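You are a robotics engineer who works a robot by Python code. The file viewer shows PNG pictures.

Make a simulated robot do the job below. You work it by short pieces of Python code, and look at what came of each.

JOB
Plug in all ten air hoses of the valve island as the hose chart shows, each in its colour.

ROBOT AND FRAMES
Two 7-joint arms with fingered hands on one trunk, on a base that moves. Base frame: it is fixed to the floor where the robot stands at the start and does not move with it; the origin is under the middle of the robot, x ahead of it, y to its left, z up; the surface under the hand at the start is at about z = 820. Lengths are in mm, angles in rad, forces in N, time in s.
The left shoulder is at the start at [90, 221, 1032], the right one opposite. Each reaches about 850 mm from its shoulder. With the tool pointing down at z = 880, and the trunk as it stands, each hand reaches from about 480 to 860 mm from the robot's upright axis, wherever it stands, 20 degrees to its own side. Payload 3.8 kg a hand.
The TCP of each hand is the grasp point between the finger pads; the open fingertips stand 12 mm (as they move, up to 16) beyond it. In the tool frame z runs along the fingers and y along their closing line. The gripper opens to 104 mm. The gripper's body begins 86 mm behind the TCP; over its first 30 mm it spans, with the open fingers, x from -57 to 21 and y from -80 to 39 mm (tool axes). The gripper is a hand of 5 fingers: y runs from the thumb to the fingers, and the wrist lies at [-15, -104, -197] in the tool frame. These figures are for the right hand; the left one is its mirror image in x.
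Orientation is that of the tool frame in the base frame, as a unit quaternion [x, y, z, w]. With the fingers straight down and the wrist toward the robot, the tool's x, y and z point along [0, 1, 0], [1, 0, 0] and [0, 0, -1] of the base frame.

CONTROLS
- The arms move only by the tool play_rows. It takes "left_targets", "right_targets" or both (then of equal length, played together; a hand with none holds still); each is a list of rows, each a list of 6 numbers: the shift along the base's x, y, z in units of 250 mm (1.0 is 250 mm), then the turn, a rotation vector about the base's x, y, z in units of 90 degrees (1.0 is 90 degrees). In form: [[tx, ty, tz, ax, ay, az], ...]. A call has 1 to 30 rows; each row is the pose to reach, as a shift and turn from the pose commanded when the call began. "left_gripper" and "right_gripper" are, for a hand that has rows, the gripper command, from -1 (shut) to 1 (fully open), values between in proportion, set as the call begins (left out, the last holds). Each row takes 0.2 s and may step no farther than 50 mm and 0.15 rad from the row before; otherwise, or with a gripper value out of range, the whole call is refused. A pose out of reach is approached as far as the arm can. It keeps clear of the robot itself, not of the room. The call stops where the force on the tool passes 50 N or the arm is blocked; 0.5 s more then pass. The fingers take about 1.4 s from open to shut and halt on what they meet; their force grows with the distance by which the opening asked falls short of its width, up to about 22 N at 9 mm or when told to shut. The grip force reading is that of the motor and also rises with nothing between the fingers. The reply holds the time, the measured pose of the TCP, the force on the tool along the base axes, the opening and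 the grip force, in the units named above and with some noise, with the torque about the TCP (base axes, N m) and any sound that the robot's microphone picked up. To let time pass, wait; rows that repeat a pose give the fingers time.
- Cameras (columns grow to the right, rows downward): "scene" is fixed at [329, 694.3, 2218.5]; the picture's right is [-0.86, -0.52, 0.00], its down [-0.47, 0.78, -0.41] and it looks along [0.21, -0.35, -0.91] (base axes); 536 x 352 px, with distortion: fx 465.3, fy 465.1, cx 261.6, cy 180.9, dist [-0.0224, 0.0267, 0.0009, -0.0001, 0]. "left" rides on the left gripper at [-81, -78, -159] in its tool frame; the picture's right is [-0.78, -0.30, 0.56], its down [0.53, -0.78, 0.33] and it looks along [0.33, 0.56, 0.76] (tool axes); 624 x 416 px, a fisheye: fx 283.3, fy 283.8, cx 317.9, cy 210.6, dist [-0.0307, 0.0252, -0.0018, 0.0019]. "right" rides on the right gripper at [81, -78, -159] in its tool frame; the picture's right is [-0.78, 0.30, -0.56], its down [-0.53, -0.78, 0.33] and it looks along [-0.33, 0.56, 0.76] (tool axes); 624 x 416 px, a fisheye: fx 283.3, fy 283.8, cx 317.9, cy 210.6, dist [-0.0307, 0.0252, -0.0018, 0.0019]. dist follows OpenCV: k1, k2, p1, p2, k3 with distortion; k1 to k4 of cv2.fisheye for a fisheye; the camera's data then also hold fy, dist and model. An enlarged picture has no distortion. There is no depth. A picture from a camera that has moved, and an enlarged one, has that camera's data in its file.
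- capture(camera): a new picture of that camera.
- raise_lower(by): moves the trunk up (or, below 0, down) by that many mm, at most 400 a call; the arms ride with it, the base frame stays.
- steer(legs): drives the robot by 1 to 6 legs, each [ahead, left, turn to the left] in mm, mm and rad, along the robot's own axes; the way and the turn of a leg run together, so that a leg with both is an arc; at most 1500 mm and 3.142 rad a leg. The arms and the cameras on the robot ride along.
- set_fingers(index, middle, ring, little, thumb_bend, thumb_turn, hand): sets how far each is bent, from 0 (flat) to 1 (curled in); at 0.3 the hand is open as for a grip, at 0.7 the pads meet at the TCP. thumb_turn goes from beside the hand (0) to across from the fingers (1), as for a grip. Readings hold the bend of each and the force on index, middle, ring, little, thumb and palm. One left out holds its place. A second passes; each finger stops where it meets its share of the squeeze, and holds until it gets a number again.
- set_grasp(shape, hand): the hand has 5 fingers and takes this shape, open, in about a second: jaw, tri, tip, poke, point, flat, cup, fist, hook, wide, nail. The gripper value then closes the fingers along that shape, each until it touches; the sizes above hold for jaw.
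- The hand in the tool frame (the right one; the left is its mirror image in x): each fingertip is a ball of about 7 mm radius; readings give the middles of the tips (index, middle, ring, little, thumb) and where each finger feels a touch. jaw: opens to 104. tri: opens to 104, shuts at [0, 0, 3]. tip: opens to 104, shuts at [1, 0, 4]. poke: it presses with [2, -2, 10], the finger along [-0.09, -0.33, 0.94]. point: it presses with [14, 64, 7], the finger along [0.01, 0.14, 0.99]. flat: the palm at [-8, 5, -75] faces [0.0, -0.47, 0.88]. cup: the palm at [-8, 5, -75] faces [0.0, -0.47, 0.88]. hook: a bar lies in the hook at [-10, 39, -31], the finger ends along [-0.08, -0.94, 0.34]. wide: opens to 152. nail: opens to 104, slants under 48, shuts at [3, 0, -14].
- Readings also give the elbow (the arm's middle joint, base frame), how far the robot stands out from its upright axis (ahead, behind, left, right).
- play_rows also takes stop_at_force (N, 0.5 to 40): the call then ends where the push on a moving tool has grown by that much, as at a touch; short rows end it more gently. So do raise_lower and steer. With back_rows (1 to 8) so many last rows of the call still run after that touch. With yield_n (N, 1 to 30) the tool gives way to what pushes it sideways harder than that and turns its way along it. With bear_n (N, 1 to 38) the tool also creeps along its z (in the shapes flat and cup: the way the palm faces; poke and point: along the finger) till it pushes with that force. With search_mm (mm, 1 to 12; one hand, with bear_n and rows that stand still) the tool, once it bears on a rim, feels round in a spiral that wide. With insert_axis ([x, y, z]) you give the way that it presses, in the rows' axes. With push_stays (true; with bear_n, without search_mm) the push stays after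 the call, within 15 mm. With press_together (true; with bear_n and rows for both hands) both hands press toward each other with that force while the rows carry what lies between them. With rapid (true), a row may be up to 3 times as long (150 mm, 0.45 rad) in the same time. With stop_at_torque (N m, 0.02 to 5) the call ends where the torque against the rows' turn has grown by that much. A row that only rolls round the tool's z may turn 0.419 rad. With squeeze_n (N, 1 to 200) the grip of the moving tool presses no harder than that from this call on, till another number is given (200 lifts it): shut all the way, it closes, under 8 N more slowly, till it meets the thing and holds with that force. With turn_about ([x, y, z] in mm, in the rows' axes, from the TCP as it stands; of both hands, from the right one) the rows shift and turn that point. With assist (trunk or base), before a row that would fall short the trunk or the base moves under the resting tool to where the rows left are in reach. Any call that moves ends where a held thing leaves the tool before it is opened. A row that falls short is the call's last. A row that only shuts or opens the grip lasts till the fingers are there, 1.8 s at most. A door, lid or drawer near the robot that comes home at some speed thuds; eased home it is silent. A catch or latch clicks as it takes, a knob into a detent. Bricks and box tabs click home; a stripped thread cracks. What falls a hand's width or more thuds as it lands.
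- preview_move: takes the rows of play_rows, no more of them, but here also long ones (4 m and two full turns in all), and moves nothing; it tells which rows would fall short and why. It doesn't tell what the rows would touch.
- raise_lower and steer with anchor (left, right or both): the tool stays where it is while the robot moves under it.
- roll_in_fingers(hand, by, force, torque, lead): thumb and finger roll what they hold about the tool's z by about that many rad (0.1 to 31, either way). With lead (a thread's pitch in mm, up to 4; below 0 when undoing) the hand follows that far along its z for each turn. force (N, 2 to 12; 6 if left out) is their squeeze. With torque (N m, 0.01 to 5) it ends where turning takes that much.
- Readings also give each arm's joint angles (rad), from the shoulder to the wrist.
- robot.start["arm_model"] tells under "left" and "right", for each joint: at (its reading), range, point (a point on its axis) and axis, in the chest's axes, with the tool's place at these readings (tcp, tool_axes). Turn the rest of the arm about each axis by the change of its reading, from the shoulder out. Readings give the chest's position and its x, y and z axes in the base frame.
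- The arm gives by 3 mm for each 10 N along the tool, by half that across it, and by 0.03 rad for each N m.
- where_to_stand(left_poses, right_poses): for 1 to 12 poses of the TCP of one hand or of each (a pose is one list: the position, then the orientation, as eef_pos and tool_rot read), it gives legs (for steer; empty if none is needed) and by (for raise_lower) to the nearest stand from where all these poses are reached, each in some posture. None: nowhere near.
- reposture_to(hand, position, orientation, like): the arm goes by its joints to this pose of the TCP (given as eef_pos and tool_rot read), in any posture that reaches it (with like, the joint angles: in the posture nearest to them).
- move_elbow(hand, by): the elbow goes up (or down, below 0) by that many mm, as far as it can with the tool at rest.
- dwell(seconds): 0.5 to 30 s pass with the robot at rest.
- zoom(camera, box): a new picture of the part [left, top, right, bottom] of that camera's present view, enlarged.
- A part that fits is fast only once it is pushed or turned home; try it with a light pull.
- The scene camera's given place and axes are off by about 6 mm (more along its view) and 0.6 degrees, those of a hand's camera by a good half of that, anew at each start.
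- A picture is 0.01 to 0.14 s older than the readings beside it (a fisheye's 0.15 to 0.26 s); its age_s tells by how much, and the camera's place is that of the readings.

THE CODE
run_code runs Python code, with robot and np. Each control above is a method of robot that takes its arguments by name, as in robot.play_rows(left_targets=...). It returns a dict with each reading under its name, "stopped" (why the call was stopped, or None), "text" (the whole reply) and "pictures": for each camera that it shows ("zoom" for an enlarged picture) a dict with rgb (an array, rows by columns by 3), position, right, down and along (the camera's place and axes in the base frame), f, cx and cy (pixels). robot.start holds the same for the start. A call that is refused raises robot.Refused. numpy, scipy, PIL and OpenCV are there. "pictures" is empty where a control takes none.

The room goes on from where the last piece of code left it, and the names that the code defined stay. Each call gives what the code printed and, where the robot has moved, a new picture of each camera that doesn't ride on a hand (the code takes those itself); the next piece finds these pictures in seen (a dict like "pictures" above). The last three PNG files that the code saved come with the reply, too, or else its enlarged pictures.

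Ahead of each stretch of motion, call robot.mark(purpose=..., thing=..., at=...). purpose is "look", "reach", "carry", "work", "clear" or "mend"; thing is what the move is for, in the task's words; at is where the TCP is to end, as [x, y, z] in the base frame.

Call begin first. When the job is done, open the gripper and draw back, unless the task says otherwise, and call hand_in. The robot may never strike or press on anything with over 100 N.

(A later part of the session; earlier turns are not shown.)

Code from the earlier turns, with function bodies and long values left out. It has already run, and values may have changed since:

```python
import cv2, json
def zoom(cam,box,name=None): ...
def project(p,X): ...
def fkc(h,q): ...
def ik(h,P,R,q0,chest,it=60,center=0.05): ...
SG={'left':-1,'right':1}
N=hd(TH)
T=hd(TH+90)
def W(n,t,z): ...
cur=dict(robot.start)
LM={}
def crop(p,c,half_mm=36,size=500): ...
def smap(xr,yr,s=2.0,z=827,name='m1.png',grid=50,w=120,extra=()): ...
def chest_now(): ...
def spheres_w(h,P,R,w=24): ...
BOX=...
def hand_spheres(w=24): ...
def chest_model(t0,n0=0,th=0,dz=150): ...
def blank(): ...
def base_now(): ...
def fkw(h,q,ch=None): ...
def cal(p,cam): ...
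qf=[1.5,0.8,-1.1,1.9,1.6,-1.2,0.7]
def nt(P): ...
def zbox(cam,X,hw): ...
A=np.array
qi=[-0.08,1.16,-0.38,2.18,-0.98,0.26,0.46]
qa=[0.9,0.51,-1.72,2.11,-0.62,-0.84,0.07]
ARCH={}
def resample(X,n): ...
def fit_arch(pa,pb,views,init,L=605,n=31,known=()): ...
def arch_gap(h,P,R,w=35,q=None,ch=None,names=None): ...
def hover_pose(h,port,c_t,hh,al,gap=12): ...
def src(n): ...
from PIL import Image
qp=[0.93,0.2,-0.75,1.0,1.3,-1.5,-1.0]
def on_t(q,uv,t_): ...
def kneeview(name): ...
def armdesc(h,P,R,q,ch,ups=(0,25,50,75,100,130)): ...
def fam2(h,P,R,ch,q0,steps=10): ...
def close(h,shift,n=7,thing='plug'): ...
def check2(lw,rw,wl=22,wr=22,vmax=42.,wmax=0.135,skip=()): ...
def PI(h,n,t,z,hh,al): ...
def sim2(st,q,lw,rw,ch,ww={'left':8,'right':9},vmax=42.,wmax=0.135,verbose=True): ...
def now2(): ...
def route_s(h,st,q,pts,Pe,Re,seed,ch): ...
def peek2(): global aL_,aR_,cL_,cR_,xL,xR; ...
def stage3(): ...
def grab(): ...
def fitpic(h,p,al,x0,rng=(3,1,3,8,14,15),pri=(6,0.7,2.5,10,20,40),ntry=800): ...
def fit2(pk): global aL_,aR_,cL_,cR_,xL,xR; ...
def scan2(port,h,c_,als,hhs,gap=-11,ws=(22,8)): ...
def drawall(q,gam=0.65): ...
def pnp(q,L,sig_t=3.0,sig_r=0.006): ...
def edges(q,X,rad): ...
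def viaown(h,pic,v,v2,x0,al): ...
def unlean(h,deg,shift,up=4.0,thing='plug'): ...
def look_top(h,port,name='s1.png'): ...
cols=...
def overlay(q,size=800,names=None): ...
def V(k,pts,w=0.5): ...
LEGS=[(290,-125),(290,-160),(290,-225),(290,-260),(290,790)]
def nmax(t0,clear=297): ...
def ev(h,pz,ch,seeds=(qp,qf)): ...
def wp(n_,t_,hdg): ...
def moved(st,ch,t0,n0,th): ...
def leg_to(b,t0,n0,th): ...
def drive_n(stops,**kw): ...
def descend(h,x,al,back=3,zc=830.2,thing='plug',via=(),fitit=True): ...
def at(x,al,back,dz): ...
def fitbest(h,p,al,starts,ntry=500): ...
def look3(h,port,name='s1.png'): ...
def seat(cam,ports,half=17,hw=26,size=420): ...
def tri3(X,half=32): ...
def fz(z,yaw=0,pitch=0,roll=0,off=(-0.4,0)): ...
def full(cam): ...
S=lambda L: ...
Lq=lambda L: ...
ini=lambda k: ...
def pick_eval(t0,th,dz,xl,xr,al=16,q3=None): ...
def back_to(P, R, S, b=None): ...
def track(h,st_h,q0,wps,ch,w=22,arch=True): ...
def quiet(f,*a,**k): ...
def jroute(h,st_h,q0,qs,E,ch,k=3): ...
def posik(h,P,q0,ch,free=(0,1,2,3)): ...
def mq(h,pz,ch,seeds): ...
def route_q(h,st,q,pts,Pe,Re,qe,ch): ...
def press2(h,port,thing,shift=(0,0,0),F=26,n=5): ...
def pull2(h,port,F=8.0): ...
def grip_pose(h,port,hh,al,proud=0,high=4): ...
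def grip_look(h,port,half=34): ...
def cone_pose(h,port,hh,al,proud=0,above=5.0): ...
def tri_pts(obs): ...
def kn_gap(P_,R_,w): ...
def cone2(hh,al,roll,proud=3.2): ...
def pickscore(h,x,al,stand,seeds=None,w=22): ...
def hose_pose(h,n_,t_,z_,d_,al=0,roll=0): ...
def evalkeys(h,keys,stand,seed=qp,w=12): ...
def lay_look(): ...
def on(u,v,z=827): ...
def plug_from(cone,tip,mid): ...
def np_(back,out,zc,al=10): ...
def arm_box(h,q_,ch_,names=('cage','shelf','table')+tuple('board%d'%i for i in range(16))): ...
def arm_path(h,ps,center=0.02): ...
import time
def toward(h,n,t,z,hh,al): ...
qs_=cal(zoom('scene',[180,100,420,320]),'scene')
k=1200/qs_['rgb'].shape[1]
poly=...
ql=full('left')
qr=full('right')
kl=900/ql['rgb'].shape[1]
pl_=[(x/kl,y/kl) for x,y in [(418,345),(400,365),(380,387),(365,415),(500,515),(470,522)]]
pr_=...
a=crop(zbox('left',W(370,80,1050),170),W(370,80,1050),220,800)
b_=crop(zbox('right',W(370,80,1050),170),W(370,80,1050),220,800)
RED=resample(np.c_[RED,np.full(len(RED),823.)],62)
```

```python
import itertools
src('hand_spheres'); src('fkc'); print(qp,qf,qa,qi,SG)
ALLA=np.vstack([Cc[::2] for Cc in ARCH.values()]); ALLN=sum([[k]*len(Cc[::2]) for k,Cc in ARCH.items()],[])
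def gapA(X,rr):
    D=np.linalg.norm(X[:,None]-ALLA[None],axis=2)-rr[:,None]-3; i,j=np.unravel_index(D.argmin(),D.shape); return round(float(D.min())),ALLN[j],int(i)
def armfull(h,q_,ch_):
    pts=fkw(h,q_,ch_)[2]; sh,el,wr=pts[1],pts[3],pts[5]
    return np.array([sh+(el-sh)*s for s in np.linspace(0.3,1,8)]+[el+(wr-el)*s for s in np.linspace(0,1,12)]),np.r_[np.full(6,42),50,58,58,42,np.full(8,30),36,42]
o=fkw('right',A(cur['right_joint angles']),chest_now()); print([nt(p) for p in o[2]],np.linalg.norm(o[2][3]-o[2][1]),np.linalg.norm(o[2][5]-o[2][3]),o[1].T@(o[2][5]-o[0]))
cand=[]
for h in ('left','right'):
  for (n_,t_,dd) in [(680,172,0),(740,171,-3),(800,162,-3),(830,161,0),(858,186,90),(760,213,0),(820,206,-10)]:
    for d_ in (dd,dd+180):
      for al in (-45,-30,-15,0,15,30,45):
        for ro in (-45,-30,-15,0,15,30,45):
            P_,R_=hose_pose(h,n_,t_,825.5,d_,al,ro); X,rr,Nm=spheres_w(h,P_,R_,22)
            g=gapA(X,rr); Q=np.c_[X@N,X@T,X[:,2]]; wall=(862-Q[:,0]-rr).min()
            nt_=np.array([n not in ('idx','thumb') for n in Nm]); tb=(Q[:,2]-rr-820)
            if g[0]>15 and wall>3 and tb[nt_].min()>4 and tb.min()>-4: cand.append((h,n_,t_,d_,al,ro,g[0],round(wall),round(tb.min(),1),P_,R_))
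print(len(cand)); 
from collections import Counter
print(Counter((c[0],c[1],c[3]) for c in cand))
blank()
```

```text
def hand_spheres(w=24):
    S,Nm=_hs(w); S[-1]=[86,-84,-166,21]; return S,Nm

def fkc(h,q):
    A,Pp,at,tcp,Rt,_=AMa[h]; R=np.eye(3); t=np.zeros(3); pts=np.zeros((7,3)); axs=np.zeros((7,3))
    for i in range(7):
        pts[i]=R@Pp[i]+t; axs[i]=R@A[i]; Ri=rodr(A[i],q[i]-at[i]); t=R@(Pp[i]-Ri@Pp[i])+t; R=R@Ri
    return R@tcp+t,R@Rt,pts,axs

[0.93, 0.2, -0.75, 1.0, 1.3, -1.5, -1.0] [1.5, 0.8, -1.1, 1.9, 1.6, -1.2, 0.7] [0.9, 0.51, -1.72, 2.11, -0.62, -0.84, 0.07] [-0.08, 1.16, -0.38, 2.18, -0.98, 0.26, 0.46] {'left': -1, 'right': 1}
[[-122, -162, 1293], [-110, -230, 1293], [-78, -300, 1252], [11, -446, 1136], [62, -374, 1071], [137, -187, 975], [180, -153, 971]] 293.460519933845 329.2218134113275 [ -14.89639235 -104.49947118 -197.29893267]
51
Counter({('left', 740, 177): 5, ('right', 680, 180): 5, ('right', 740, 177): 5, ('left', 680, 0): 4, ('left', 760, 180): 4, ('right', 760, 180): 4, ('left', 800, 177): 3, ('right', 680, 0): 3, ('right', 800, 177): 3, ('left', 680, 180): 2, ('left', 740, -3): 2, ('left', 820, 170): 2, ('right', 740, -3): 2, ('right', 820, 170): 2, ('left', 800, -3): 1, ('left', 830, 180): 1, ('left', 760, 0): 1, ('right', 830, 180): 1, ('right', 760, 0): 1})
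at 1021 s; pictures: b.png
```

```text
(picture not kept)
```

```python
S_,Nm=hand_spheres(22)
for s,n in zip(S_,Nm): print(n,s.round(1),end=' | ')
print()
for al in (-30,-15,0,15,30,45,60):
    row=[]
    for ro in (-60,-45,-30,-15,0,15,30,45,60):
        P_,R_=hose_pose('right',740,171,825.5,180,al,ro); X,rr,Nm=spheres_w('right',P_,R_,22); tb=X[:,2]-rr-820
        P2,R2=hose_pose('right',740,171,825.5,180,al,ro); X2,rr2,_=spheres_w('right',P2,R2,2); tb2=X2[:,2]-rr2-820
        row.append('%5.1f%s/%4.1f'%(tb.min(),Nm[tb.argmin()][:2],tb2.min()))
    print(al,row)
for ro in (-30,0,30):
    P_,R_=hose_pose('right',740,171,825.5,180,15,ro); print(ro,nt(P_),'wrist',nt(P_+R_@A([-15,-104,-197])))
    P_,R_=hose_pose('left',740,171,825.5,180,15,ro); print(ro,nt(P_),'L wrist',nt(P_+R_@A([15,-104,-197])))
print([(c[:9]) for c in cand])
blank()
```

```text
idx [  2.5  10.5 -14.    7. ] | idx [  1.5  18.8 -15.5   7.5] | idx [  0.5  27.  -17.    8. ] | idx [  1.3  32.6 -24.3   8.3] | idx [  2.2  38.1 -31.7   8.7] | idx [  3.   43.7 -39.    9. ] | idx [  3.7  37.5 -51.    9.7] | idx [  4.3  31.2 -63.   10.3] | idx [  5.  25. -75.  11.] | thumb [  2.5 -11.5 -15.5   8. ] | thumb [  1.7 -19.  -17.    8.7] | thumb [  0.8 -26.5 -18.5   9.3] | thumb [  0. -34. -20.  10.] | thumb [  1.7 -38.7 -30.7  11. ] | thumb [  3.3 -43.3 -41.3  12. ] | thumb [  5. -48. -52.  13.] | thumb [  6. -50. -62.  18.] | thumb [  6.  -49.  -76.   18.5] | thumb [  6. -48. -90.  19.] | curl [-10.    3.  -32.    8.5] | curl [-10.   15.  -35.    8.8] | curl [-10.  27. -38.   9.] | curl [-10.   24.5 -56.5   9.5] | curl [-10.  22. -75.  10.] | curl [-10.   -4.  -48.    7.5] | curl [-26.    3.  -39.    8.5] | curl [-26.   15.  -42.    8.8] | curl [-26.  27. -45.   9.] | curl [-26.   24.5 -63.5   9.5] | curl [-26.  22.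 -82.  10.] | curl [-26.   -4.  -55.    7.5] | curl [-40.    3.  -45.    8.5] | curl [-40.   15.  -48.    8.8] | curl [-40.  27. -51.   9.] | curl [-40.   24.5 -69.5   9.5] | curl [-40.  22. -88.  10.] | curl [-40.   -4.  -61.    7.5] | palm [  6.  15. -80.  17.] | palm [  4.1  -2.7 -91.7  18. ] | palm [   2.1  -20.3 -103.3   19. ] | palm [   0.2  -38.  -115.    20. ] | palm [-18.  15. -80.  17.] | palm [-17.5  -2.7 -91.7  18. ] | palm [ -17.1  -20.3 -103.3   19. ] | palm [ -16.6  -38.  -115.    20. ] | palm [-42.  15. -80.  17.] | palm [-39.1  -2.7 -91.7  18. ] | palm [ -36.3  -20.3 -103.3   19. ] | palm [ -33.4  -38.  -115.    20. ] | flange [ -15.  -62. -140.   40.] | flange [ -15.  -85. -172.   38.] | flange [ -15. -104. -197.   42.] | boom [  20.  -78. -158.    9.] | boom [  32.   -79.2 -159.8    8.8] | boom [  44.   -80.4 -161.6    8.6] | boom [  56.   -81.6 -163.4    8.4] | boom [  68.   -82.8 -165.2    8.2] | boom [  80.  -84. -167.    8.] | cam [  86.  -84. -166.   21.] | 
-30 ['-42.8ca/-42.8', '-23.8th/-19.5', '-16.0th/-11.0', ' -7.5th/-4.9', ' -2.2id/-2.2', ' -6.9id/-4.3', '-14.0id/-9.0', '-20.5id/-15.5', '-31.9id/-25.8']
-15 ['-35.4fl/-35.4', '-23.7th/-16.6', '-16.0th/-11.0', ' -7.4th/-4.8', ' -2.1id/-2.1', ' -7.0id/-4.5', '-14.1id/-9.1', '-20.3id/-13.6', '-30.5id/-24.4']
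0 ['-34.5fl/-34.5', '-23.9th/-16.9', '-16.2th/-11.2', ' -7.7th/-5.1', ' -2.0id/-2.0', ' -7.3id/-4.7', '-14.3id/-9.3', '-20.5id/-13.5', '-30.0id/-23.9']
15 ['-39.8fl/-39.8', '-24.4th/-17.4', '-16.8th/-11.8', ' -8.4th/-5.8', ' -1.9id/-1.9', ' -7.8id/-5.2', '-14.7id/-9.7', '-20.9id/-13.8', '-30.2id/-24.2']
30 ['-50.9fl/-50.9', '-25.2th/-18.1', '-17.7th/-12.7', ' -9.4th/-6.8', ' -1.7id/-1.7', ' -8.4id/-5.8', '-15.3id/-10.3', '-21.3id/-15.8', '-31.4id/-25.3']
45 ['-67.2fl/-67.2', '-26.6fl/-26.6', '-18.9th/-13.9', '-10.7th/-9.8', '-11.1cu/-11.1', '-14.5cu/-14.5', '-20.9cu/-20.9', '-26.0cu/-26.0', '-33.2id/-29.7']
60 ['-87.4fl/-87.4', '-55.2fl/-55.2', '-23.4fl/-23.4', '-22.4cu/-22.4', '-24.1cu/-24.1', '-28.3cu/-28.3', '-33.2cu/-33.2', '-36.1cu/-36.1', '-36.8cu/-36.8']
-30 [738, 179, 813] wrist [804, -4, 923]
-30 [738, 177, 812] L wrist [804, 174, 1026]
0 [738, 172, 811] wrist [804, 68, 997]
0 [738, 170, 811] L wrist [804, 274, 997]
30 [738, 165, 812] wrist [804, 168, 1026]
30 [738, 163, 813] L wrist [804, 346, 923]
[('left', 680, 172, 0, -30, 0, 146, 13, np.float64(-2.2)), ('left', 680, 172, 0, -15, 0, 141, 41, np.float64(-2.1)), ('left', 680, 172, 0, 0, 0, 126, 77, np.float64(-2.0)), ('left', 680, 172, 0, 15, 0, 114, 119, np.float64(-1.9)), ('left', 680, 172, 180, 0, 0, 26, 121, np.float64(-2.0)), ('left', 680, 172, 180, 15, 0, 29, 76, np.float64(-1.9)), ('left', 740, 171, -3, 0, 0, 155, 21, np.float64(-2.0)), ('left', 740, 171, -3, 15, 0, 139, 63, np.float64(-1.9)), ('left', 740, 171, 177, -45, 0, 23, 106, np.float64(-2.2)), ('left', 740, 171, 177, -30, 0, 32, 93, np.float64(-2.2)), ('left', 740, 171, 177, -15, 0, 58, 80, np.float64(-2.1)), ('left', 740, 171, 177, 0, 0, 56, 58, np.float64(-2.0)), ('left', 740, 171, 177, 15, 0, 81, 11, np.float64(-1.9)), ('left', 800, 162, -3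, 15, 0, 178, 3, np.float64(-1.9)), ('left', 800, 162, 177, -45, 0, 62, 46, np.float64(-2.2)), ('left', 800, 162, 177, -30, 0, 85, 33, np.float64(-2.2)), ('left', 800, 162, 177, -15, 0, 92, 20, np.float64(-2.1)), ('left', 830, 161, 180, -45, 0, 82, 15, np.float64(-2.2)), ('left', 760, 213, 0, 15, 0, 121, 39, np.float64(-1.9)), ('left', 760, 213, 180, -45, 0, 42, 85, np.float64(-2.2)), ('left', 760, 213, 180, -30, 0, 57, 72, np.float64(-2.2)), ('left', 760, 213, 180, -15, 0, 66, 59, np.float64(-2.1)), ('left', 760, 213, 180, 0, 0, 72, 41, np.float64(-2.0)), ('left', 820, 206, 170, -45, 0, 104, 26, np.float64(-2.2)), ('left', 820, 206, 170, -30, 0, 126, 13, np.float64(-2.2)), ('right', 680, 172, 0, -30, 0, 111, 13, np.float64(-2.2)), ('right', 680, 172, 0, -15, 0, 63, 41, np.float64(-2.1)), ('right', 680, 172, 0, 0, 0, 19, 77, np.float64(-2.0)), ('right', 680, 172, 180, -45, 0, 76, 165, np.float64(-2.2)), ('right', 680, 172, 180, -30, 0, 79, 152, np.float64(-2.2)), ('right', 680, 172, 180, -15, 0, 89, 139, np.float64(-2.1)), ('right', 680, 172, 180, 0, 0, 110, 121, np.float64(-2.0)), ('right', 680, 172, 180, 15, 0, 131, 76, np.float64(-1.9)), ('right', 740, 171, -3, 0, 0, 80, 13, np.float64(-2.0)), ('right', 740, 171, -3, 15, 0, 40, 55, np.float64(-1.9)), ('right', 740, 171, 177, -45, 0, 117, 105, np.float64(-2.2)), ('right', 740, 171, 177, -30, 0, 124, 92, np.float64(-2.2)), ('right', 740, 171, 177, -15, 0, 130, 79, np.float64(-2.1)), ('right', 740, 171, 177, 0, 0, 141, 60, np.float64(-2.0)), ('right', 740, 171, 177, 15, 0, 157, 22, np.float64(-1.9)), ('right', 800, 162, 177, -45, 0, 157, 45, np.float64(-2.2)), ('right', 800, 162, 177, -30, 0, 171, 32, np.float64(-2.2)), ('right', 800, 162, 177, -15, 0, 170, 19, np.float64(-2.1)), ('right', 830, 161, 180, -45, 0, 180, 15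, np.float64(-2.2)), ('right', 760, 213, 0, 15, 0, 66, 39, np.float64(-1.9)), ('right', 760, 213, 180, -45, 0, 108, 85, np.float64(-2.2)), ('right', 760, 213, 180, -30, 0, 116, 72, np.float64(-2.2)), ('right', 760, 213, 180, -15, 0, 123, 59, np.float64(-2.1)), ('right', 760, 213, 180, 0, 0, 125, 41, np.float64(-2.0)), ('right', 820, 206, 170, -45, 0, 118, 24, np.float64(-2.2)), ('right', 820, 206, 170, -30, 0, 136, 10, np.float64(-2.2))]
at 1021 s; pictures: b.png
```

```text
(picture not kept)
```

```python
SHc={h:fkc(h,A(qp))[2][1] for h in ('left','right')}; print(SHc)
stands=[(t0,th,dz) for t0 in range(-450,901,50) for th in (-45,-30,-15,0,15,30,45) for dz in (-60,0,60,120,180,240)]
CH={s:chest_model(s[0],nmax(s[0])-3,s[1],s[2]) for s in stands}
print([ (dz,nt(chest_model(0,0,0,dz)[0])) for dz in (-60,0,120,240)])
cand=[]
for h in ('left','right'):
  for (n_,t_,dd) in [(630,177,0),(680,172,0),(740,171,-3),(800,162,-3),(700,209,0),(760,213,0)]:
    for d_ in (dd-20,dd,dd+20,dd+160,dd+180,dd+200):
      for al in (-45,-30,-15,0,15,30):
            P_,R_=hose_pose(h,n_,t_,825.5,d_,al,0); X,rr,Nm=spheres_w(h,P_,R_,22)
            g=gapA(X,rr); Q=np.c_[X@N,X@T,X[:,2]]; wall=(862-Q[:,0]-rr).min()
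            if g[0]>15 and wall>8: cand.append((h,n_,t_,d_,al,g[0],P_,R_))
print(len(cand)); res=[]; t_0=time.time(); cnt=0
for c_ in cand:
    h,P_,R_=c_[0],c_[6],c_[7]; wr=P_+R_@A([-15*SG[h],-104,-197]); L=[]
    for s in stands:
        sh=CH[s][0]+CH[s][1]@SHc[h]; D=np.linalg.norm(wr-sh)
        if D>615: continue
        # straight shoulder-wrist line must not cut the arches by much
        g=gapA(sh+(wr-sh)*np.linspace(0.3,1,12)[:,None],np.full(12,30))[0]
        if g>-25: L.append((-min(g,40)+0.25*max(D-560,0),s))
    L.sort()
    for _,s in L[:8]:
        cnt+=1; best=None
        for sd in (qp,qf):
            q_,e_,m,_=ik(h,P_,R_,sd,CH[s],it=35,center=0.02)
            if e_<2:
                g=gapA(*armfull(h,q_,CH[s])); v=min(m,q_[3]-0.2)
                res.append((round(min(g[0],c_[5],v*150),1),c_[:6],s,g,round(v,2),q_.round(2))); break
res.sort(key=lambda x:-x[0]); print(cnt,len(res),time.time()-t_0)
for r_ in res[:30]: print(r_)
print([r_ for r_ in res if r_[1][0]=='left'][:5])
blank()
```

```text
{'left': array([3.95953611e+01, 2.21000000e+02, 2.01792070e-01]), 'right': array([ 3.96063648e+01, -2.21200000e+02,  1.95764449e-01])}
[(-60, [75, 0, 979]), (0, [53, 0, 1042]), (120, [9, 0, 1170]), (240, [-35, 0, 1297])]
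263
2104 1860 87.28542613983154
(np.float64(127.7), ('right', 740, 171, 197, -45, 160), (-250, 45, -60), (133, 'G', 6), np.float64(0.85), array([ 1.5 ,  0.45, -0.64,  1.05,  0.88, -0.96, -1.09]))
(122, ('right', 740, 171, 197, -45, 160), (-200, 45, -60), (122, 'G', 3), np.float64(0.97), array([ 1.36,  0.57, -0.54,  1.27,  0.89, -1.03, -1.08]))
(117, ('right', 680, 172, 200, -30, 117), (-250, 45, -60), (124, 'G', 7), np.float64(0.81), array([ 1.53,  0.42, -0.63,  1.08,  1.01, -1.2 , -1.  ]))
(115, ('right', 740, 171, 177, -45, 117), (-200, 45, -60), (115, 'G', 3), np.float64(0.91), array([ 1.41,  0.55, -0.67,  1.33,  0.52, -1.09, -0.55]))
(115, ('right', 740, 171, 197, -45, 160), (-200, 45, 0), (115, 'G', 7), np.float64(0.91), array([ 1.26,  0.52, -0.59,  1.11,  0.92, -0.86, -1.17]))
(114, ('right', 740, 171, 177, -45, 117), (-250, 45, -60), (114, 'B4', 14), np.float64(0.81), array([ 1.53,  0.41, -0.76,  1.09,  0.5 , -1.02, -0.55]))
(np.float64(113.3), ('right', 680, 172, 200, -30, 117), (-200, 45, -60), (117, 'G', 3), np.float64(0.76), array([ 1.42,  0.56, -0.57,  1.3 ,  1.05, -1.25, -0.96]))
(113, ('right', 700, 209, 200, -45, 124), (-250, 45, -60), (113, 'G', 7), np.float64(0.78), array([ 1.51,  0.38, -0.68,  1.06,  0.85, -0.96, -1.05]))
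(111, ('right', 700, 209, 200, -45, 124), (-200, 45, -60), (111, 'G', 4), np.float64(0.91), array([ 1.38,  0.51, -0.6 ,  1.3 ,  0.86, -1.03, -1.03]))
(110, ('right', 680, 172, 200, -45, 110), (-300, 45, -60), (122, 'B4', 16), np.float64(0.76), array([ 1.5 ,  0.36, -0.71,  1.11,  0.81, -0.96, -0.97]))
(110, ('right', 680, 172, 200, -45, 110), (-250, 45, -60), (122, 'B4', 16), np.float64(0.89), array([ 1.38,  0.49, -0.63,  1.33,  0.82, -1.04, -0.96]))
(110, ('right', 680, 172, 200, -45, 110), (-250, 45, 0), (118, 'B4', 16), np.float64(0.85), array([ 1.27,  0.45, -0.67,  1.17,  0.83, -0.87, -1.04]))
(110, ('right', 680, 172, 200, -45, 110), (-200, 45, 0), (119, 'B4', 16), np.float64(0.99), array([ 1.15,  0.59, -0.61,  1.38,  0.86, -0.91, -1.01]))
(110, ('right', 680, 172, 200, -30, 117), (-200, 45, 0), (110, 'G', 7), np.float64(0.9), array([ 1.28,  0.51, -0.59,  1.16,  1.04, -1.11, -1.06]))
(108, ('right', 680, 172, 200, -45, 110), (-200, 45, 60), (108, 'G', 12), np.float64(0.91), array([ 1.05,  0.5 , -0.64,  1.18,  0.88, -0.75, -1.14]))
(105, ('right', 740, 171, 197, -45, 160), (-150, 45, 0), (105, 'G', 4), np.float64(1.06), array([ 1.13,  0.66, -0.52,  1.29,  0.97, -0.9 , -1.16]))
(105, ('right', 800, 162, 197, -45, 201), (-200, 45, -60), (105, 'G', 4), np.float64(0.75), array([ 1.5 ,  0.52, -0.53,  0.95,  1.  , -0.97, -1.33]))
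(np.float64(104.3), ('right', 740, 171, 197, -45, 160), (-150, 30, -60), (108, 'G', 6), np.float64(0.7), array([ 1.51,  0.29, -0.7 ,  1.08,  0.95, -0.98, -1.19]))
(104, ('right', 740, 171, 177, -45, 117), (-200, 45, 0), (104, 'G', 7), np.float64(0.9), array([ 1.29,  0.5 , -0.72,  1.17,  0.48, -0.92, -0.55]))
(103, ('right', 680, 172, 200, -45, 110), (-250, 45, 60), (103, 'G', 12), np.float64(0.72), array([ 1.18,  0.35, -0.7 ,  0.92,  0.89, -0.7 , -1.19]))
(102, ('right', 680, 172, 200, -30, 117), (-250, 45, 0), (102, 'G', 7), np.float64(0.7), array([ 1.41,  0.35, -0.64,  0.9 ,  1.01, -1.05, -1.12]))
(102, ('right', 800, 162, 177, -45, 157), (-200, 45, -60), (102, 'G', 4), np.float64(0.85), array([ 1.5 ,  0.51, -0.64,  1.05,  0.6 , -0.97, -0.74]))
(101, ('right', 680, 172, 200, -30, 117), (-150, 30, -60), (101, 'G', 6), np.float64(0.68), array([ 1.54,  0.28, -0.71,  1.11,  1.08, -1.22, -1.07]))
(101, ('right', 740, 171, 177, -30, 124), (-200, 45, -60), (101, 'G', 4), np.float64(0.83), array([ 1.52,  0.51, -0.65,  1.13,  0.77, -1.18, -0.62]))
(99, ('right', 740, 171, 197, -30, 163), (-200, 45, -60), (99, 'G', 4), np.float64(0.79), array([ 1.54,  0.5 , -0.57,  0.99,  1.06, -1.2 , -1.11]))
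(97, ('right', 700, 209, 200, -45, 124), (-200, 45, 0), (97, 'G', 7), np.float64(0.86), array([ 1.27,  0.46, -0.64,  1.14,  0.88, -0.86, -1.11]))
(96, ('right', 630, 177, 200, -15, 96), (-250, 45, -60), (104, 'G', 7), np.float64(0.65), array([ 1.6 ,  0.36, -0.66,  1.  ,  1.13, -1.36, -0.87]))
(96, ('right', 740, 171, 177, -30, 124), (-250, 45, -60), (96, 'G', 7), np.float64(0.65), array([ 1.64,  0.35, -0.71,  0.85,  0.74, -1.1 , -0.65]))
(np.float64(95.7), ('right', 740, 171, 197, -45, 160), (-250, 45, 0), (105, 'G', 7), np.float64(0.64), array([ 1.39,  0.36, -0.64,  0.84,  0.9 , -0.8 , -1.23]))
(np.float64(94.8), ('right', 680, 172, 200, -45, 110), (-200, 30, -60), (116, 'B4', 16), np.float64(0.63), array([ 1.5 ,  0.23, -0.78,  1.17,  0.89, -0.98, -1.05]))
[(60, ('left', 680, 172, 0, 30, 85), (-450, -45, 120), (60, 'G', 12), np.float64(0.47), array([ 0.14,  1.82, -1.7 ,  1.13,  0.35, -0.11, -2.53])), (58, ('left', 680, 172, 0, 30, 85), (-450, -45, 0), (58, 'G', 12), np.float64(0.39), array([ 0.43,  2.16, -1.84,  1.3 ,  0.32,  0.05, -2.61])), (58, ('left', 680, 172, 0, 30, 85), (-450, -45, 60), (58, 'G', 12), np.float64(0.45), array([ 0.33,  2.  , -1.8 ,  1.24,  0.31, -0.05, -2.55])), (np.float64(56.8), ('left', 740, 171, -3, 30, 124), (-400, -45, 60), (88, 'G', 7), np.float64(0.38), array([-0.32,  1.99, -1.31,  1.14,  0.63,  0.04, -2.62])), (np.float64(55.6), ('left', 760, 213, 0, 30, 108), (-450, -45, 0), (84, 'G', 7), np.float64(0.37), array([-0.35,  1.74, -1.63,  0.57,  0.84,  0.47, -2.52]))]
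at 1021 s; pictures: b.png
```

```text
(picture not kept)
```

```python
def ctool(h,al,high=0,dz=0):
    a=np.radians(al); return A([SG[h]*2.0,-1,-13.0+dz])+A([SG[h]*np.cos(a),0,np.sin(a)])*high
for al in (10,15,20,25):
    scan2('IN','left',ctool('left',al,3,3),[al],range(-40,31,10),ws=(22,8))
for hh in range(-40,31,10):
    P_,R_=hover_pose('left','IN',ctool('left',18,3,3),hh,18,gap=-11)
    kn=P_+R_@A([3,52,-33]); print(hh,arch_gap('left',P_,R_,22)[:2],'knuckle',nt(kn),round(np.linalg.norm(ALLA-kn,axis=1).min()-13),round(np.hypot(*(kn-LM['1A'])[:2])-18))
scan2('AIR','left',ctool('left',18,3,3),[18],range(-30,41,10),ws=(22,8))
for hh in range(-30,41,10):
    P_,R_=hover_pose('left','AIR',ctool('left',18,3,3),hh,18,gap=-11); print(hh,arch_gap('left',P_,R_,22)[:1])
scan2('IN','right',ctool('right',18,3,3),[18],range(-70,1,10),ws=(22,8))
blank()
```

```text
IN 10 -40:-9.2(Wblk/cam) -30:2.0(table/cam) -20:5.0(table/cam) -10:7.3(P1A/idx) 0:2.8(P1A/idx) 10:-2.6(P1A/idx) 20:-8.7(P1A/idx) 30:-9.0(P1A/idx)
IN 15 -40:-11.5(Wblk/cam) -30:13.0(Wblk/cam) -20:11.4(P1A/idx) -10:7.1(P1A/idx) 0:2.5(P1A/idx) 10:-2.7(P1A/idx) 20:-8.7(P1A/idx) 30:-9.0(P1A/idx)
IN 20 -40:-4.0(Warm/cam) -30:12.6(Warm/cam) -20:11.1(P1A/idx) -10:6.9(P1A/idx) 0:2.2(P1A/idx) 10:-2.9(P1A/idx) 20:-8.7(P1A/idx) 30:-9.0(P1A/idx)
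IN 25 -40:4.5(Warm/cam) -30:15.6(P1A/idx) -20:10.8(P1A/idx) -10:6.7(P1A/idx) 0:1.9(P1A/idx) 10:-3.4(P1A/idx) 20:-8.7(P1A/idx) 30:-9.0(P1A/idx)
-40 [(12, 'B1', 'flange', [369, 545, 956]), (29, 'B3', 'idx', [368, 392, 918])] knuckle [319, 411, 911] 40 35
-30 [(22, 'B1', 'thumb', [369, 544, 918]), (25, 'B3', 'idx', [368, 392, 918])] knuckle [324, 403, 911] 33 27
-20 [(20, 'B3', 'idx', [368, 392, 918]), (32, 'B1', 'thumb', [369, 544, 918])] knuckle [331, 396, 911] 25 19
-10 [(17, 'B3', 'idx', [368, 392, 918]), (44, 'B1', 'thumb', [369, 544, 918])] knuckle [339, 390, 911] 17 11
0 [(12, 'B3', 'idx', [368, 392, 918]), (40, 'B2', 'idx', [368, 351, 918])] knuckle [348, 386, 911] 9 3
10 [(7, 'B3', 'idx', [368, 392, 918]), (33, 'B2', 'idx', [368, 351, 918])] knuckle [358, 383, 911] 2 -4
20 [(2, 'B3', 'idx', [368, 392, 918]), (27, 'B2', 'idx', [368, 351, 918])] knuckle [368, 382, 911] -1 -8
30 [(1, 'B3', 'idx', [368, 392, 918]), (25, 'B2', 'idx', [368, 351, 918])] knuckle [377, 382, 911] 2 -5
AIR 18 -30:28.9(knob/thumb) -20:34.6(knob/thumb) -10:39.3(knob/thumb) 0:40.3(W/idx) 10:37.4(W/idx) 20:35.3(knob/idx) 30:30.4(knob/idx) 40:25.5(knob/idx)
-30 [(76, 'B2', 'idx', [370, 639, 918])]
-20 [(71, 'B2', 'idx', [370, 639, 918])]
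-10 [(63, 'B2', 'idx', [370, 639, 918])]
0 [(55, 'B2', 'idx', [370, 639, 918])]
10 [(48, 'B2', 'idx', [370, 639, 918])]
20 [(43, 'B2', 'idx', [370, 639, 918])]
30 [(41, 'B2', 'idx', [370, 639, 918])]
40 [(37, 'B2', 'idx', [370, 639, 918])]
IN 18 -70:13.5(PX1/palm) -60:18.9(isl/thumb) -50:18.9(isl/thumb) -40:18.9(isl/thumb) -30:15.0(P1A/thumb) -20:9.0(P1A/thumb) -10:3.3(P1A/thumb) 0:-1.7(P1A/thumb)
at 1021 s; pictures: b.png
```

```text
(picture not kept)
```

```python
import types
fs=[(v.__code__.co_filename,k) for k,v in globals().items() if isinstance(v,types.FunctionType) and v.__code__.co_filename.startswith('code')]
fs.sort(key=lambda x:int(x[0][4:])); print(fs)
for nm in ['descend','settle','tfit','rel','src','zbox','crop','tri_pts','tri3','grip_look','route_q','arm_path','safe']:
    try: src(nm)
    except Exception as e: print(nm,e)
import linecache
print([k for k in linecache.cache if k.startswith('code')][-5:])
blank()
```

```text
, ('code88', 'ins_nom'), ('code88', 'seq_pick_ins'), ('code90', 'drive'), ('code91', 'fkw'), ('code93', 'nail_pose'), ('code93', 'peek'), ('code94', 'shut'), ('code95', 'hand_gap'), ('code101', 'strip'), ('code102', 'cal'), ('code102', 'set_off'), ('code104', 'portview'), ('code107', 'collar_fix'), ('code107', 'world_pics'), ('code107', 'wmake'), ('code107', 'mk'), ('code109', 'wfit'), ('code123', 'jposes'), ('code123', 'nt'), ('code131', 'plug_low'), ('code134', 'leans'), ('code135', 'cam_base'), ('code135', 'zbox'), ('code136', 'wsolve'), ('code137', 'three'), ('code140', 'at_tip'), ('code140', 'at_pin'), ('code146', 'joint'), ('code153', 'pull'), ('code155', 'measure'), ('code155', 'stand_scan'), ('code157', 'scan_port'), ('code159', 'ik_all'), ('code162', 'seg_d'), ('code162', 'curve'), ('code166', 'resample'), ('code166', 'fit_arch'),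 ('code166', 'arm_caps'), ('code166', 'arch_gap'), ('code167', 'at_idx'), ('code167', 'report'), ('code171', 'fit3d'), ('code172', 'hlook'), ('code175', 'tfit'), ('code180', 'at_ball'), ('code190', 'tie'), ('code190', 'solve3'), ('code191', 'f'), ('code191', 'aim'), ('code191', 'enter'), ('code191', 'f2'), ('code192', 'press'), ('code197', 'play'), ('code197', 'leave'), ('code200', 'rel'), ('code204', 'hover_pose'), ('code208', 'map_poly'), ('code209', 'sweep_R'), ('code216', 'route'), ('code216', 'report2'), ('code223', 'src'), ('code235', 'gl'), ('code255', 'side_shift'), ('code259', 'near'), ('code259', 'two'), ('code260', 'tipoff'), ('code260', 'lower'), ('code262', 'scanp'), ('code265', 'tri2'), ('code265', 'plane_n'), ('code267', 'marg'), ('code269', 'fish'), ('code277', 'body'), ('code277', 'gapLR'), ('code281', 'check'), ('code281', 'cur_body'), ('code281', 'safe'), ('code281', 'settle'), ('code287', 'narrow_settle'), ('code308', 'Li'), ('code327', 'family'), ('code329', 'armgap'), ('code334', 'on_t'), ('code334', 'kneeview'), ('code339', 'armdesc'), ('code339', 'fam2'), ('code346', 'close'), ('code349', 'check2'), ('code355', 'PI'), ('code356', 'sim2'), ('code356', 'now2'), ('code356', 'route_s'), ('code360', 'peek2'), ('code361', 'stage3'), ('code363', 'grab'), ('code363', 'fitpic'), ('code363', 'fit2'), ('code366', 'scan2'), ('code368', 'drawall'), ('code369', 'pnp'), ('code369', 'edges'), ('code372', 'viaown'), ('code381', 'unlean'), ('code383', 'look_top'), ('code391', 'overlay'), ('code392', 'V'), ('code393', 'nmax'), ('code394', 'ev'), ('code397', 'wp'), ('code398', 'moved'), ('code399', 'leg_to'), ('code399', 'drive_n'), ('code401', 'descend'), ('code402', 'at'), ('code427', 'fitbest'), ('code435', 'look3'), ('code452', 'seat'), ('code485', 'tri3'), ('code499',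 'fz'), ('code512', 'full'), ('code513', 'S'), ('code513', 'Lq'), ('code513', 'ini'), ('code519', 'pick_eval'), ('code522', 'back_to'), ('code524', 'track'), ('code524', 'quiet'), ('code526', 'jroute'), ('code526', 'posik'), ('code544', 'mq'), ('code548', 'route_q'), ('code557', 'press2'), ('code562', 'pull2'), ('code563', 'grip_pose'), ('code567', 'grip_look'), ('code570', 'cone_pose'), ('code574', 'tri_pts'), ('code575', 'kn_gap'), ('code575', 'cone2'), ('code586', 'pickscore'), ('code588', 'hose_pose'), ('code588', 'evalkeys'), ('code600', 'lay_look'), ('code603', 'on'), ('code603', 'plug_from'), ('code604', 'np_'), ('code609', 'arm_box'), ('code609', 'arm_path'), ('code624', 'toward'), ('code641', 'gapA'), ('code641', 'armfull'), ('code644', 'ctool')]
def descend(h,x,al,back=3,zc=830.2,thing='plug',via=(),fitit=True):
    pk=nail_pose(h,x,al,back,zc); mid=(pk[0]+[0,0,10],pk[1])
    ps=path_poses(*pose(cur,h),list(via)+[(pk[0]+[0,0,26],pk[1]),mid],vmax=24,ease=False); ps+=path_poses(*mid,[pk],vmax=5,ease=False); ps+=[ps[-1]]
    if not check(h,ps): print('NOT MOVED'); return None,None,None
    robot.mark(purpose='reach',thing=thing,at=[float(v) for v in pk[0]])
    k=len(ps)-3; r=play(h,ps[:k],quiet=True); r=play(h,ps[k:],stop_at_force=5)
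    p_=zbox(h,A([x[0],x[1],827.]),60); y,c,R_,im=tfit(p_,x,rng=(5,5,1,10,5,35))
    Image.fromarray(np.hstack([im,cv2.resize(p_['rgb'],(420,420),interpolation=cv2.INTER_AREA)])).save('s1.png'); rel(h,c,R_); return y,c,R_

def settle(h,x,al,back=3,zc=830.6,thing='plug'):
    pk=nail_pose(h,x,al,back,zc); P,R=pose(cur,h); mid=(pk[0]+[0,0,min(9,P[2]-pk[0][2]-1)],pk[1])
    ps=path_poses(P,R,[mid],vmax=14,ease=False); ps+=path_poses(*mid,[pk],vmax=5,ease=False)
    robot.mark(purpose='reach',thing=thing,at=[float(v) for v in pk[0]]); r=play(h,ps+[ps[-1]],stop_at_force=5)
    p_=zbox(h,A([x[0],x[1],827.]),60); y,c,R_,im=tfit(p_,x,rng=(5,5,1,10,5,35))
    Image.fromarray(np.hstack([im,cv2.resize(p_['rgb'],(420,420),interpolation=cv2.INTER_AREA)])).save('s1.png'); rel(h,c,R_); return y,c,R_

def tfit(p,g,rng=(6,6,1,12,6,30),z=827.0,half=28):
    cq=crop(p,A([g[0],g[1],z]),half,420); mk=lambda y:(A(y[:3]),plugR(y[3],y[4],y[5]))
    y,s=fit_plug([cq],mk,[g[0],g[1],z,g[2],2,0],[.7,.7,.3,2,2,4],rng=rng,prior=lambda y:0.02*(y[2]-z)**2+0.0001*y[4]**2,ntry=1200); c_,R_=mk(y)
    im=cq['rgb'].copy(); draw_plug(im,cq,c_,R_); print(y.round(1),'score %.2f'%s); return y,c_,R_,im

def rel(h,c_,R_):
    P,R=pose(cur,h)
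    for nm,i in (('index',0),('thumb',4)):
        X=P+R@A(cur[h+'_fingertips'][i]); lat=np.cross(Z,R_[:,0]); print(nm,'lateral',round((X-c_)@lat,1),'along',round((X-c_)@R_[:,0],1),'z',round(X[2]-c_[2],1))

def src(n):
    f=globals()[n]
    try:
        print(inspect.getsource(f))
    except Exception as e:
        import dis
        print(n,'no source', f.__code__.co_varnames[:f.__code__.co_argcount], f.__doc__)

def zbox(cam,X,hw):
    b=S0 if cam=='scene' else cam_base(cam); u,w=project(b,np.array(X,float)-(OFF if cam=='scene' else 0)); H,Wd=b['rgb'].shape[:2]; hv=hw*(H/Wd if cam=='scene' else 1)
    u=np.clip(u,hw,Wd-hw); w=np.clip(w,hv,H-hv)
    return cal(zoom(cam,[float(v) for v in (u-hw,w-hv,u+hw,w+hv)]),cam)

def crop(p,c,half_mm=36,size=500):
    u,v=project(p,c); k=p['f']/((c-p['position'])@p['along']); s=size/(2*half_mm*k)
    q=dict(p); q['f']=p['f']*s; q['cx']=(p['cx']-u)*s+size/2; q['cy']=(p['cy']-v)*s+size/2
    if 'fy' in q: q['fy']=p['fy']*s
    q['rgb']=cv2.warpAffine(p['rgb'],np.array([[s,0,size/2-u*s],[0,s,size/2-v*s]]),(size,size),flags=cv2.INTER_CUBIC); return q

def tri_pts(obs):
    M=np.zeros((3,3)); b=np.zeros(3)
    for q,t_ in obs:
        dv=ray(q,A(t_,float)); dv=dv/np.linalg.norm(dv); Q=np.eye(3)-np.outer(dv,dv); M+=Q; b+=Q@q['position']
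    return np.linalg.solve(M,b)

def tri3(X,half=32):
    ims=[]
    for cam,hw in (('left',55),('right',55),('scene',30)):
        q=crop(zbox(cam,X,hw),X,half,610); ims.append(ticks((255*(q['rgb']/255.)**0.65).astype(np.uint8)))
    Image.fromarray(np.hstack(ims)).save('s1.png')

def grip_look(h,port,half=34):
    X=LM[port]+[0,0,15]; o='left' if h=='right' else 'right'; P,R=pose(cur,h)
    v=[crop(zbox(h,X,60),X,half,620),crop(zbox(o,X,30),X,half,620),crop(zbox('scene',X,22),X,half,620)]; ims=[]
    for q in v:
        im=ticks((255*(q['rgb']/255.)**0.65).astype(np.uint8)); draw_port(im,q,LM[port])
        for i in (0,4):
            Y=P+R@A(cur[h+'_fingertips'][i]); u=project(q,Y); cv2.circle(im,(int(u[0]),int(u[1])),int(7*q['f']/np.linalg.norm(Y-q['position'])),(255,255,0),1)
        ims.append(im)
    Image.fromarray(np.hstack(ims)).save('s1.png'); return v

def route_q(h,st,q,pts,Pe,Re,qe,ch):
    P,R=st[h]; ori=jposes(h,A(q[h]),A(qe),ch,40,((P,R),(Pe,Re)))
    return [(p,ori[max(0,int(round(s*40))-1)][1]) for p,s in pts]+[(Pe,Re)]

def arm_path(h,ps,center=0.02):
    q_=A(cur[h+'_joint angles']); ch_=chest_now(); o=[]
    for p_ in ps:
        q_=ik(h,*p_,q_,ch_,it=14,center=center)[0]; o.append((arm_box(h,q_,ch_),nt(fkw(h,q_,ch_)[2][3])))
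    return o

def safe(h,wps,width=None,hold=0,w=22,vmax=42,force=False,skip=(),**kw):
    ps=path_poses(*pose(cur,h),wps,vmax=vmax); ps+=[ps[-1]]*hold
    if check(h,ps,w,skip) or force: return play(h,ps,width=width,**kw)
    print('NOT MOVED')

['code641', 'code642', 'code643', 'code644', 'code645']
at 1021 s; pictures: b.png
```

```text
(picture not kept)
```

```python
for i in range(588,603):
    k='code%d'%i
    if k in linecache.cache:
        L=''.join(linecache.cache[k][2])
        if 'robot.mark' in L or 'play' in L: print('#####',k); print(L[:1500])
blank()
```

```text
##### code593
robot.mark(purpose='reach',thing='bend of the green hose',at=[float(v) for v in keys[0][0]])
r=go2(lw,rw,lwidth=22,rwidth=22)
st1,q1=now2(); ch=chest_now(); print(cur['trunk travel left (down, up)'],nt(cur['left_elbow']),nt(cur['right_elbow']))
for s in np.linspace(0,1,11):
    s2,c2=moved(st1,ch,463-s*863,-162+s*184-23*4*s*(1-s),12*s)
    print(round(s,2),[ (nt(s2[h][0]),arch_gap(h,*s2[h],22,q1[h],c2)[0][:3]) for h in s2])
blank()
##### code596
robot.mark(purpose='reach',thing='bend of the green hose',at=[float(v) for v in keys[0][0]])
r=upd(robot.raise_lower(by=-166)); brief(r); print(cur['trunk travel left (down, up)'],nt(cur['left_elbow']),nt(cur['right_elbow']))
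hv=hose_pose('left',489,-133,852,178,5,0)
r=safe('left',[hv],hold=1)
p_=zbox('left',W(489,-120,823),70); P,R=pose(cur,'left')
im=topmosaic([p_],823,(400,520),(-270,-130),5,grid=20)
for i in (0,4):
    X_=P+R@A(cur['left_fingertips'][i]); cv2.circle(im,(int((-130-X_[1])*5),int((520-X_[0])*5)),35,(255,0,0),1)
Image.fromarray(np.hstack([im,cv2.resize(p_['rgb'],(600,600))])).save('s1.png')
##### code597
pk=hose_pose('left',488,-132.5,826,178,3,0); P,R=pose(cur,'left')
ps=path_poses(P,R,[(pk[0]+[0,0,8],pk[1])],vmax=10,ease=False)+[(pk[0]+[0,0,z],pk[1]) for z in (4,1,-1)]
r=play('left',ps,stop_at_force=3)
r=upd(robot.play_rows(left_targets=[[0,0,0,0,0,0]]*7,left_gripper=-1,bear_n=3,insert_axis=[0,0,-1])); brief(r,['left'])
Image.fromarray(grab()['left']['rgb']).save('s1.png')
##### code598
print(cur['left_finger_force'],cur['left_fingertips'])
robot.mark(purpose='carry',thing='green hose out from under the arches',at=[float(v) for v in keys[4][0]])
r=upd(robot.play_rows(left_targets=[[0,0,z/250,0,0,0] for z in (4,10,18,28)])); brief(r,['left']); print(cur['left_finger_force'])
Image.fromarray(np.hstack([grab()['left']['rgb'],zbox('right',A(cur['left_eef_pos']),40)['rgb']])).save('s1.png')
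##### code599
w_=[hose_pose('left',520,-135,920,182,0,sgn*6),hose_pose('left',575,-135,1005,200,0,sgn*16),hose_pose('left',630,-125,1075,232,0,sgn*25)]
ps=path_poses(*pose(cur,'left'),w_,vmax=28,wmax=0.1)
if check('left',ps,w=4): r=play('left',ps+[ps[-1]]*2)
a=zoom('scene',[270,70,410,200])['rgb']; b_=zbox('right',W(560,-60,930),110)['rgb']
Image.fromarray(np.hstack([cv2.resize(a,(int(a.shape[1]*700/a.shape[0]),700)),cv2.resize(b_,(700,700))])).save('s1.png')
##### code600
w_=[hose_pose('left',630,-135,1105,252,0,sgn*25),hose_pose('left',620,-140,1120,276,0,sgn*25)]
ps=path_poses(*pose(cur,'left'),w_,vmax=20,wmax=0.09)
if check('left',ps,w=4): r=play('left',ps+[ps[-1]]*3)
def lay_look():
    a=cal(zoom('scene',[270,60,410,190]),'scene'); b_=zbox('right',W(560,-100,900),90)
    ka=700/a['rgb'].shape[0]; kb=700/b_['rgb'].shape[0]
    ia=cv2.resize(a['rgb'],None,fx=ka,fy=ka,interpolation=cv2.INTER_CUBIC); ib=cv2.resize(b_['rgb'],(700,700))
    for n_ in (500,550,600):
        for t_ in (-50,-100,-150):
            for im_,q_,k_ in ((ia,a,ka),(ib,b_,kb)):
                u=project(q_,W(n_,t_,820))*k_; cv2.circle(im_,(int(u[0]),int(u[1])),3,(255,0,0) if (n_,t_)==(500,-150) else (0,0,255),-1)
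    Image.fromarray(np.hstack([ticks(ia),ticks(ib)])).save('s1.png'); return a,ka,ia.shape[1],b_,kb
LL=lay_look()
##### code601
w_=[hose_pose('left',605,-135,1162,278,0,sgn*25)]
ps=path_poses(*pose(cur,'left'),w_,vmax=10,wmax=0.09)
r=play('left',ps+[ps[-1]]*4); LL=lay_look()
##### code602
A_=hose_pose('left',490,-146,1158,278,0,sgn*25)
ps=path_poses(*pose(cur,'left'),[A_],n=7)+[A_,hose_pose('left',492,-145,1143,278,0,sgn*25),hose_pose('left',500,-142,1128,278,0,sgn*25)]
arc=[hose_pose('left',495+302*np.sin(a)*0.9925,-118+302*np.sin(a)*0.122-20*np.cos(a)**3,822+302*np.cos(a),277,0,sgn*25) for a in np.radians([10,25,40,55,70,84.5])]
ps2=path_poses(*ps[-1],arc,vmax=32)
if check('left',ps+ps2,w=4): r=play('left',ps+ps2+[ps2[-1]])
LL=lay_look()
at 1021 s; pictures: b.png
```

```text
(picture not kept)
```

```python
res=[]
for (n_,t_,d_,al) in [(740,171,185,-45),(740,171,190,-40),(760,168,182,-45),(720,173,190,-45)]:
    P_,R_=hose_pose('right',n_,t_,825.5,d_,al,0)
    for dz in (0,50,100,150):
        best=[]
        for t0 in range(-220,61,40):
            for th in (10,20,30,40,50):
                ch_=chest_model(t0,nmax(t0)-8,th,dz); q_,e_,m,_=ik('right',P_,R_,[1.2,0.5,-0.6,1.2,0.8,-0.9,-1.0],ch_,it=30,center=0.02)
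                if e_<2:
                    g=gapA(*armfull('right',q_,ch_)); v=min(m,q_[3]-0.2); best.append((round(min(g[0],v*150)),t0,th,g[0],round(float(v),2)))
        best.sort(reverse=True); print((n_,d_,al),dz,best[:3],'| th<=30',[b for b in best if b[2]<=30][:1],'| th<=20',[b for b in best if b[2]<=20][:1])
print(cur['trunk travel left (down, up)'],nt(cur['left_elbow']),nt(cur['right_elbow']),cur['left_joint angles'],cur['right_joint angles'])
print([k for k in cur if 'stand' in k or 'out' in k]); print({k:cur[k] for k in cur if 'out' in k})
blank()
```

```text
(740, 185, -45) 0 [(110, -220, 50, 110, 0.97), (108, -180, 50, 108, 1.09), (95, -140, 50, 95, 1.06)] | th<=30 [(74, -100, 30, 74, 0.76)] | th<=20 [(58, -20, 20, 58, 0.73)]
(740, 185, -45) 50 [(99, -140, 50, 99, 1.1), (98, -180, 50, 98, 0.96), (93, -100, 50, 93, 1.09)] | th<=30 [(62, 20, 30, 62, 1.0)] | th<=20 [(47, 20, 20, 47, 0.81)]
(740, 185, -45) 100 [(91, -60, 50, 91, 1.14), (87, -100, 50, 87, 1.03), (86, -20, 50, 86, 1.0)] | th<=30 [(58, 60, 30, 58, 1.03)] | th<=20 [(36, 60, 20, 36, 0.87)]
(740, 185, -45) 150 [(90, 20, 50, 90, 1.04), (89, -20, 50, 89, 1.11), (80, 60, 50, 80, 0.92)] | th<=30 [(51, 60, 30, 51, 1.03)] | th<=20 [(28, 60, 20, 28, 0.78)]
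(740, 190, -40) 0 [(106, -220, 50, 106, 0.88), (104, -180, 50, 104, 1.04), (91, -140, 50, 91, 1.05)] | th<=30 [(68, -60, 30, 68, 0.86)] | th<=20 [(52, -20, 20, 52, 0.71)]
(740, 190, -40) 50 [(95, -140, 50, 95, 1.02), (95, -180, 50, 95, 0.87), (89, -100, 50, 89, 1.14)] | th<=30 [(58, 20, 30, 58, 1.05)] | th<=20 [(43, 20, 20, 43, 0.79)]
(740, 190, -40) 100 [(87, -60, 50, 87, 1.09), (83, -20, 50, 83, 1.07), (83, -100, 50, 83, 0.95)] | th<=30 [(54, 60, 30, 54, 1.1)] | th<=20 [(30, 60, 20, 30, 0.84)]
(740, 190, -40) 150 [(87, 20, 50, 87, 1.11), (85, -20, 50, 85, 1.03), (78, 60, 50, 78, 0.99)] | th<=30 [(45, 60, 30, 45, 0.98)] | th<=20 [(18, 60, 20, 18, 0.71)]
(760, 182, -45) 0 [(101, -180, 50, 101, 1.05), (101, -220, 50, 101, 0.88), (89, -140, 50, 89, 1.11)] | th<=30 [(65, -60, 30, 65, 0.85)] | th<=20 [(49, -20, 20, 49, 0.7)]
(760, 182, -45) 50 [(91, -140, 50, 91, 1.02), (89, -180, 50, 89, 0.86), (87, -100, 50, 87, 1.15)] | th<=30 [(55, 20, 30, 55, 1.04)] | th<=20 [(39, 20, 20, 39, 0.78)]
(760, 182, -45) 100 [(82, -60, 50, 82, 1.1), (79, -20, 50, 79, 1.07), (77, -100, 50, 77, 0.95)] | th<=30 [(49, 60, 30, 49, 1.09)] | th<=20 [(26, 60, 20, 26, 0.83)]
(760, 182, -45) 150 [(81, 20, 50, 81, 1.11), (79, -20, 50, 79, 1.03), (73, 60, 50, 73, 0.98)] | th<=30 [(41, 60, 30, 41, 0.98)] | th<=20 [(16, 60, 20, 16, 0.71)]
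(720, 190, -45) 0 [(120, -220, 50, 120, 1.0), (115, -180, 50, 115, 1.1), (104, -180, 40, 104, 0.84)] | th<=30 [(84, -100, 30, 84, 0.79)] | th<=20 [(68, -20, 20, 68, 0.76)]
(720, 190, -45) 50 [(108, -140, 50, 108, 1.14), (108, -180, 50, 108, 1.04), (104, -220, 50, 104, 0.86)] | th<=30 [(70, 20, 30, 70, 0.94)] | th<=20 [(56, 20, 20, 56, 0.84)]
(720, 190, -45) 100 [(102, -60, 50, 102, 1.08), (98, -100, 50, 98, 1.1), (97, -140, 50, 97, 0.97)] | th<=30 [(68, 60, 30, 68, 0.97)] | th<=20 [(46, 60, 20, 46, 0.9)]
(720, 190, -45) 150 [(99, 20, 50, 99, 0.99), (99, -20, 50, 99, 1.14), (93, -60, 50, 93, 1.02)] | th<=30 [(62, 60, 30, 62, 1.07)] | th<=20 [(38, 60, 20, 38, 0.82)]
[-365.0, 92.0] [-176, 419, 1094] [15, -448, 1134] [0.161, 0.874, -0.737, 1.888, -0.724, -0.021, 0.038] [0.457, 1.018, -1.297, 1.92, -1.358, -0.63, 0.771]
['stands out', "left joints allow a turn about the tool's z of", "right joints allow a turn about the tool's z of", 'left hand out of reach, approached as far as the arm can']
{'stands out': [498.0, 374.0, 512.0, 527.0], "left joints allow a turn about the tool's z of": [3.491, -1.222], "right joints allow a turn about the tool's z of": [2.793, -3.142], 'left hand out of reach, approached as far as the arm can': 'row 3 (row 3: joint 4 at its end (1 is at the shoulder); short by 11.0 mm and 0.035 rad)'}
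at 1021 s; pictures: b.png
```

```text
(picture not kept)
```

```python
b=base_now(); print(b)
q_=cal(zoom('scene',[350,200,536,352]),'scene'); k=1100/q_['rgb'].shape[1]; im=cv2.resize(q_['rgb'],None,fx=k,fy=k,interpolation=cv2.INTER_CUBIC)
for z_,col in ((0,(255,0,0)),(250,(0,0,255))):
    for r_ in (300,350):
        X=A([[b[0]+r_*np.cos(a),b[1]+r_*np.sin(a),z_] for a in b[2]+np.radians(np.arange(0,360,10))])
        for i,u in enumerate(project(q_,X)*k): cv2.circle(im,(int(u[0]),int(u[1])),5 if i%9==0 else 2,col,-1)
Image.fromarray(im).save('s1.png')
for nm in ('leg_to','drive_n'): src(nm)
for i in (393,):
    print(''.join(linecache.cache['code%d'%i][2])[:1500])
```

```text
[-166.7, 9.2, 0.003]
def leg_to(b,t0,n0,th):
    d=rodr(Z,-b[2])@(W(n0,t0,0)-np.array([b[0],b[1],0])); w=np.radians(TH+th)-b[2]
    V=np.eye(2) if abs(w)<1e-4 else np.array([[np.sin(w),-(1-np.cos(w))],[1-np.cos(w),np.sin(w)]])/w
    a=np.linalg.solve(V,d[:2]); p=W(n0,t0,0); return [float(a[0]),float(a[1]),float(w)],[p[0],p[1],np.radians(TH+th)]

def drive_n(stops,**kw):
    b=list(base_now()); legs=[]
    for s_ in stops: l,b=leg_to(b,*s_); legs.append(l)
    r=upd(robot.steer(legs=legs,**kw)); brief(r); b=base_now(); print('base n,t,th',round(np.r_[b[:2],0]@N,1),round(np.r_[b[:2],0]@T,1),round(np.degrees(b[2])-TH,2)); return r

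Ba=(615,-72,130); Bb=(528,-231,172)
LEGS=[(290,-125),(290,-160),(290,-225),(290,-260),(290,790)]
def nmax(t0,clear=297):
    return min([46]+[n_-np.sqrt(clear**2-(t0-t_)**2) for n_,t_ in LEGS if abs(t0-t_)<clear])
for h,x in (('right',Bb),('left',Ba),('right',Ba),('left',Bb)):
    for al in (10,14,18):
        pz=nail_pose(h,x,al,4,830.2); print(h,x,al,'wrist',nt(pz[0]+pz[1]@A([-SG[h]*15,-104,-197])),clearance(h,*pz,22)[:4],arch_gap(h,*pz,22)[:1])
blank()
at 1021 s; pictures: s1.png
```

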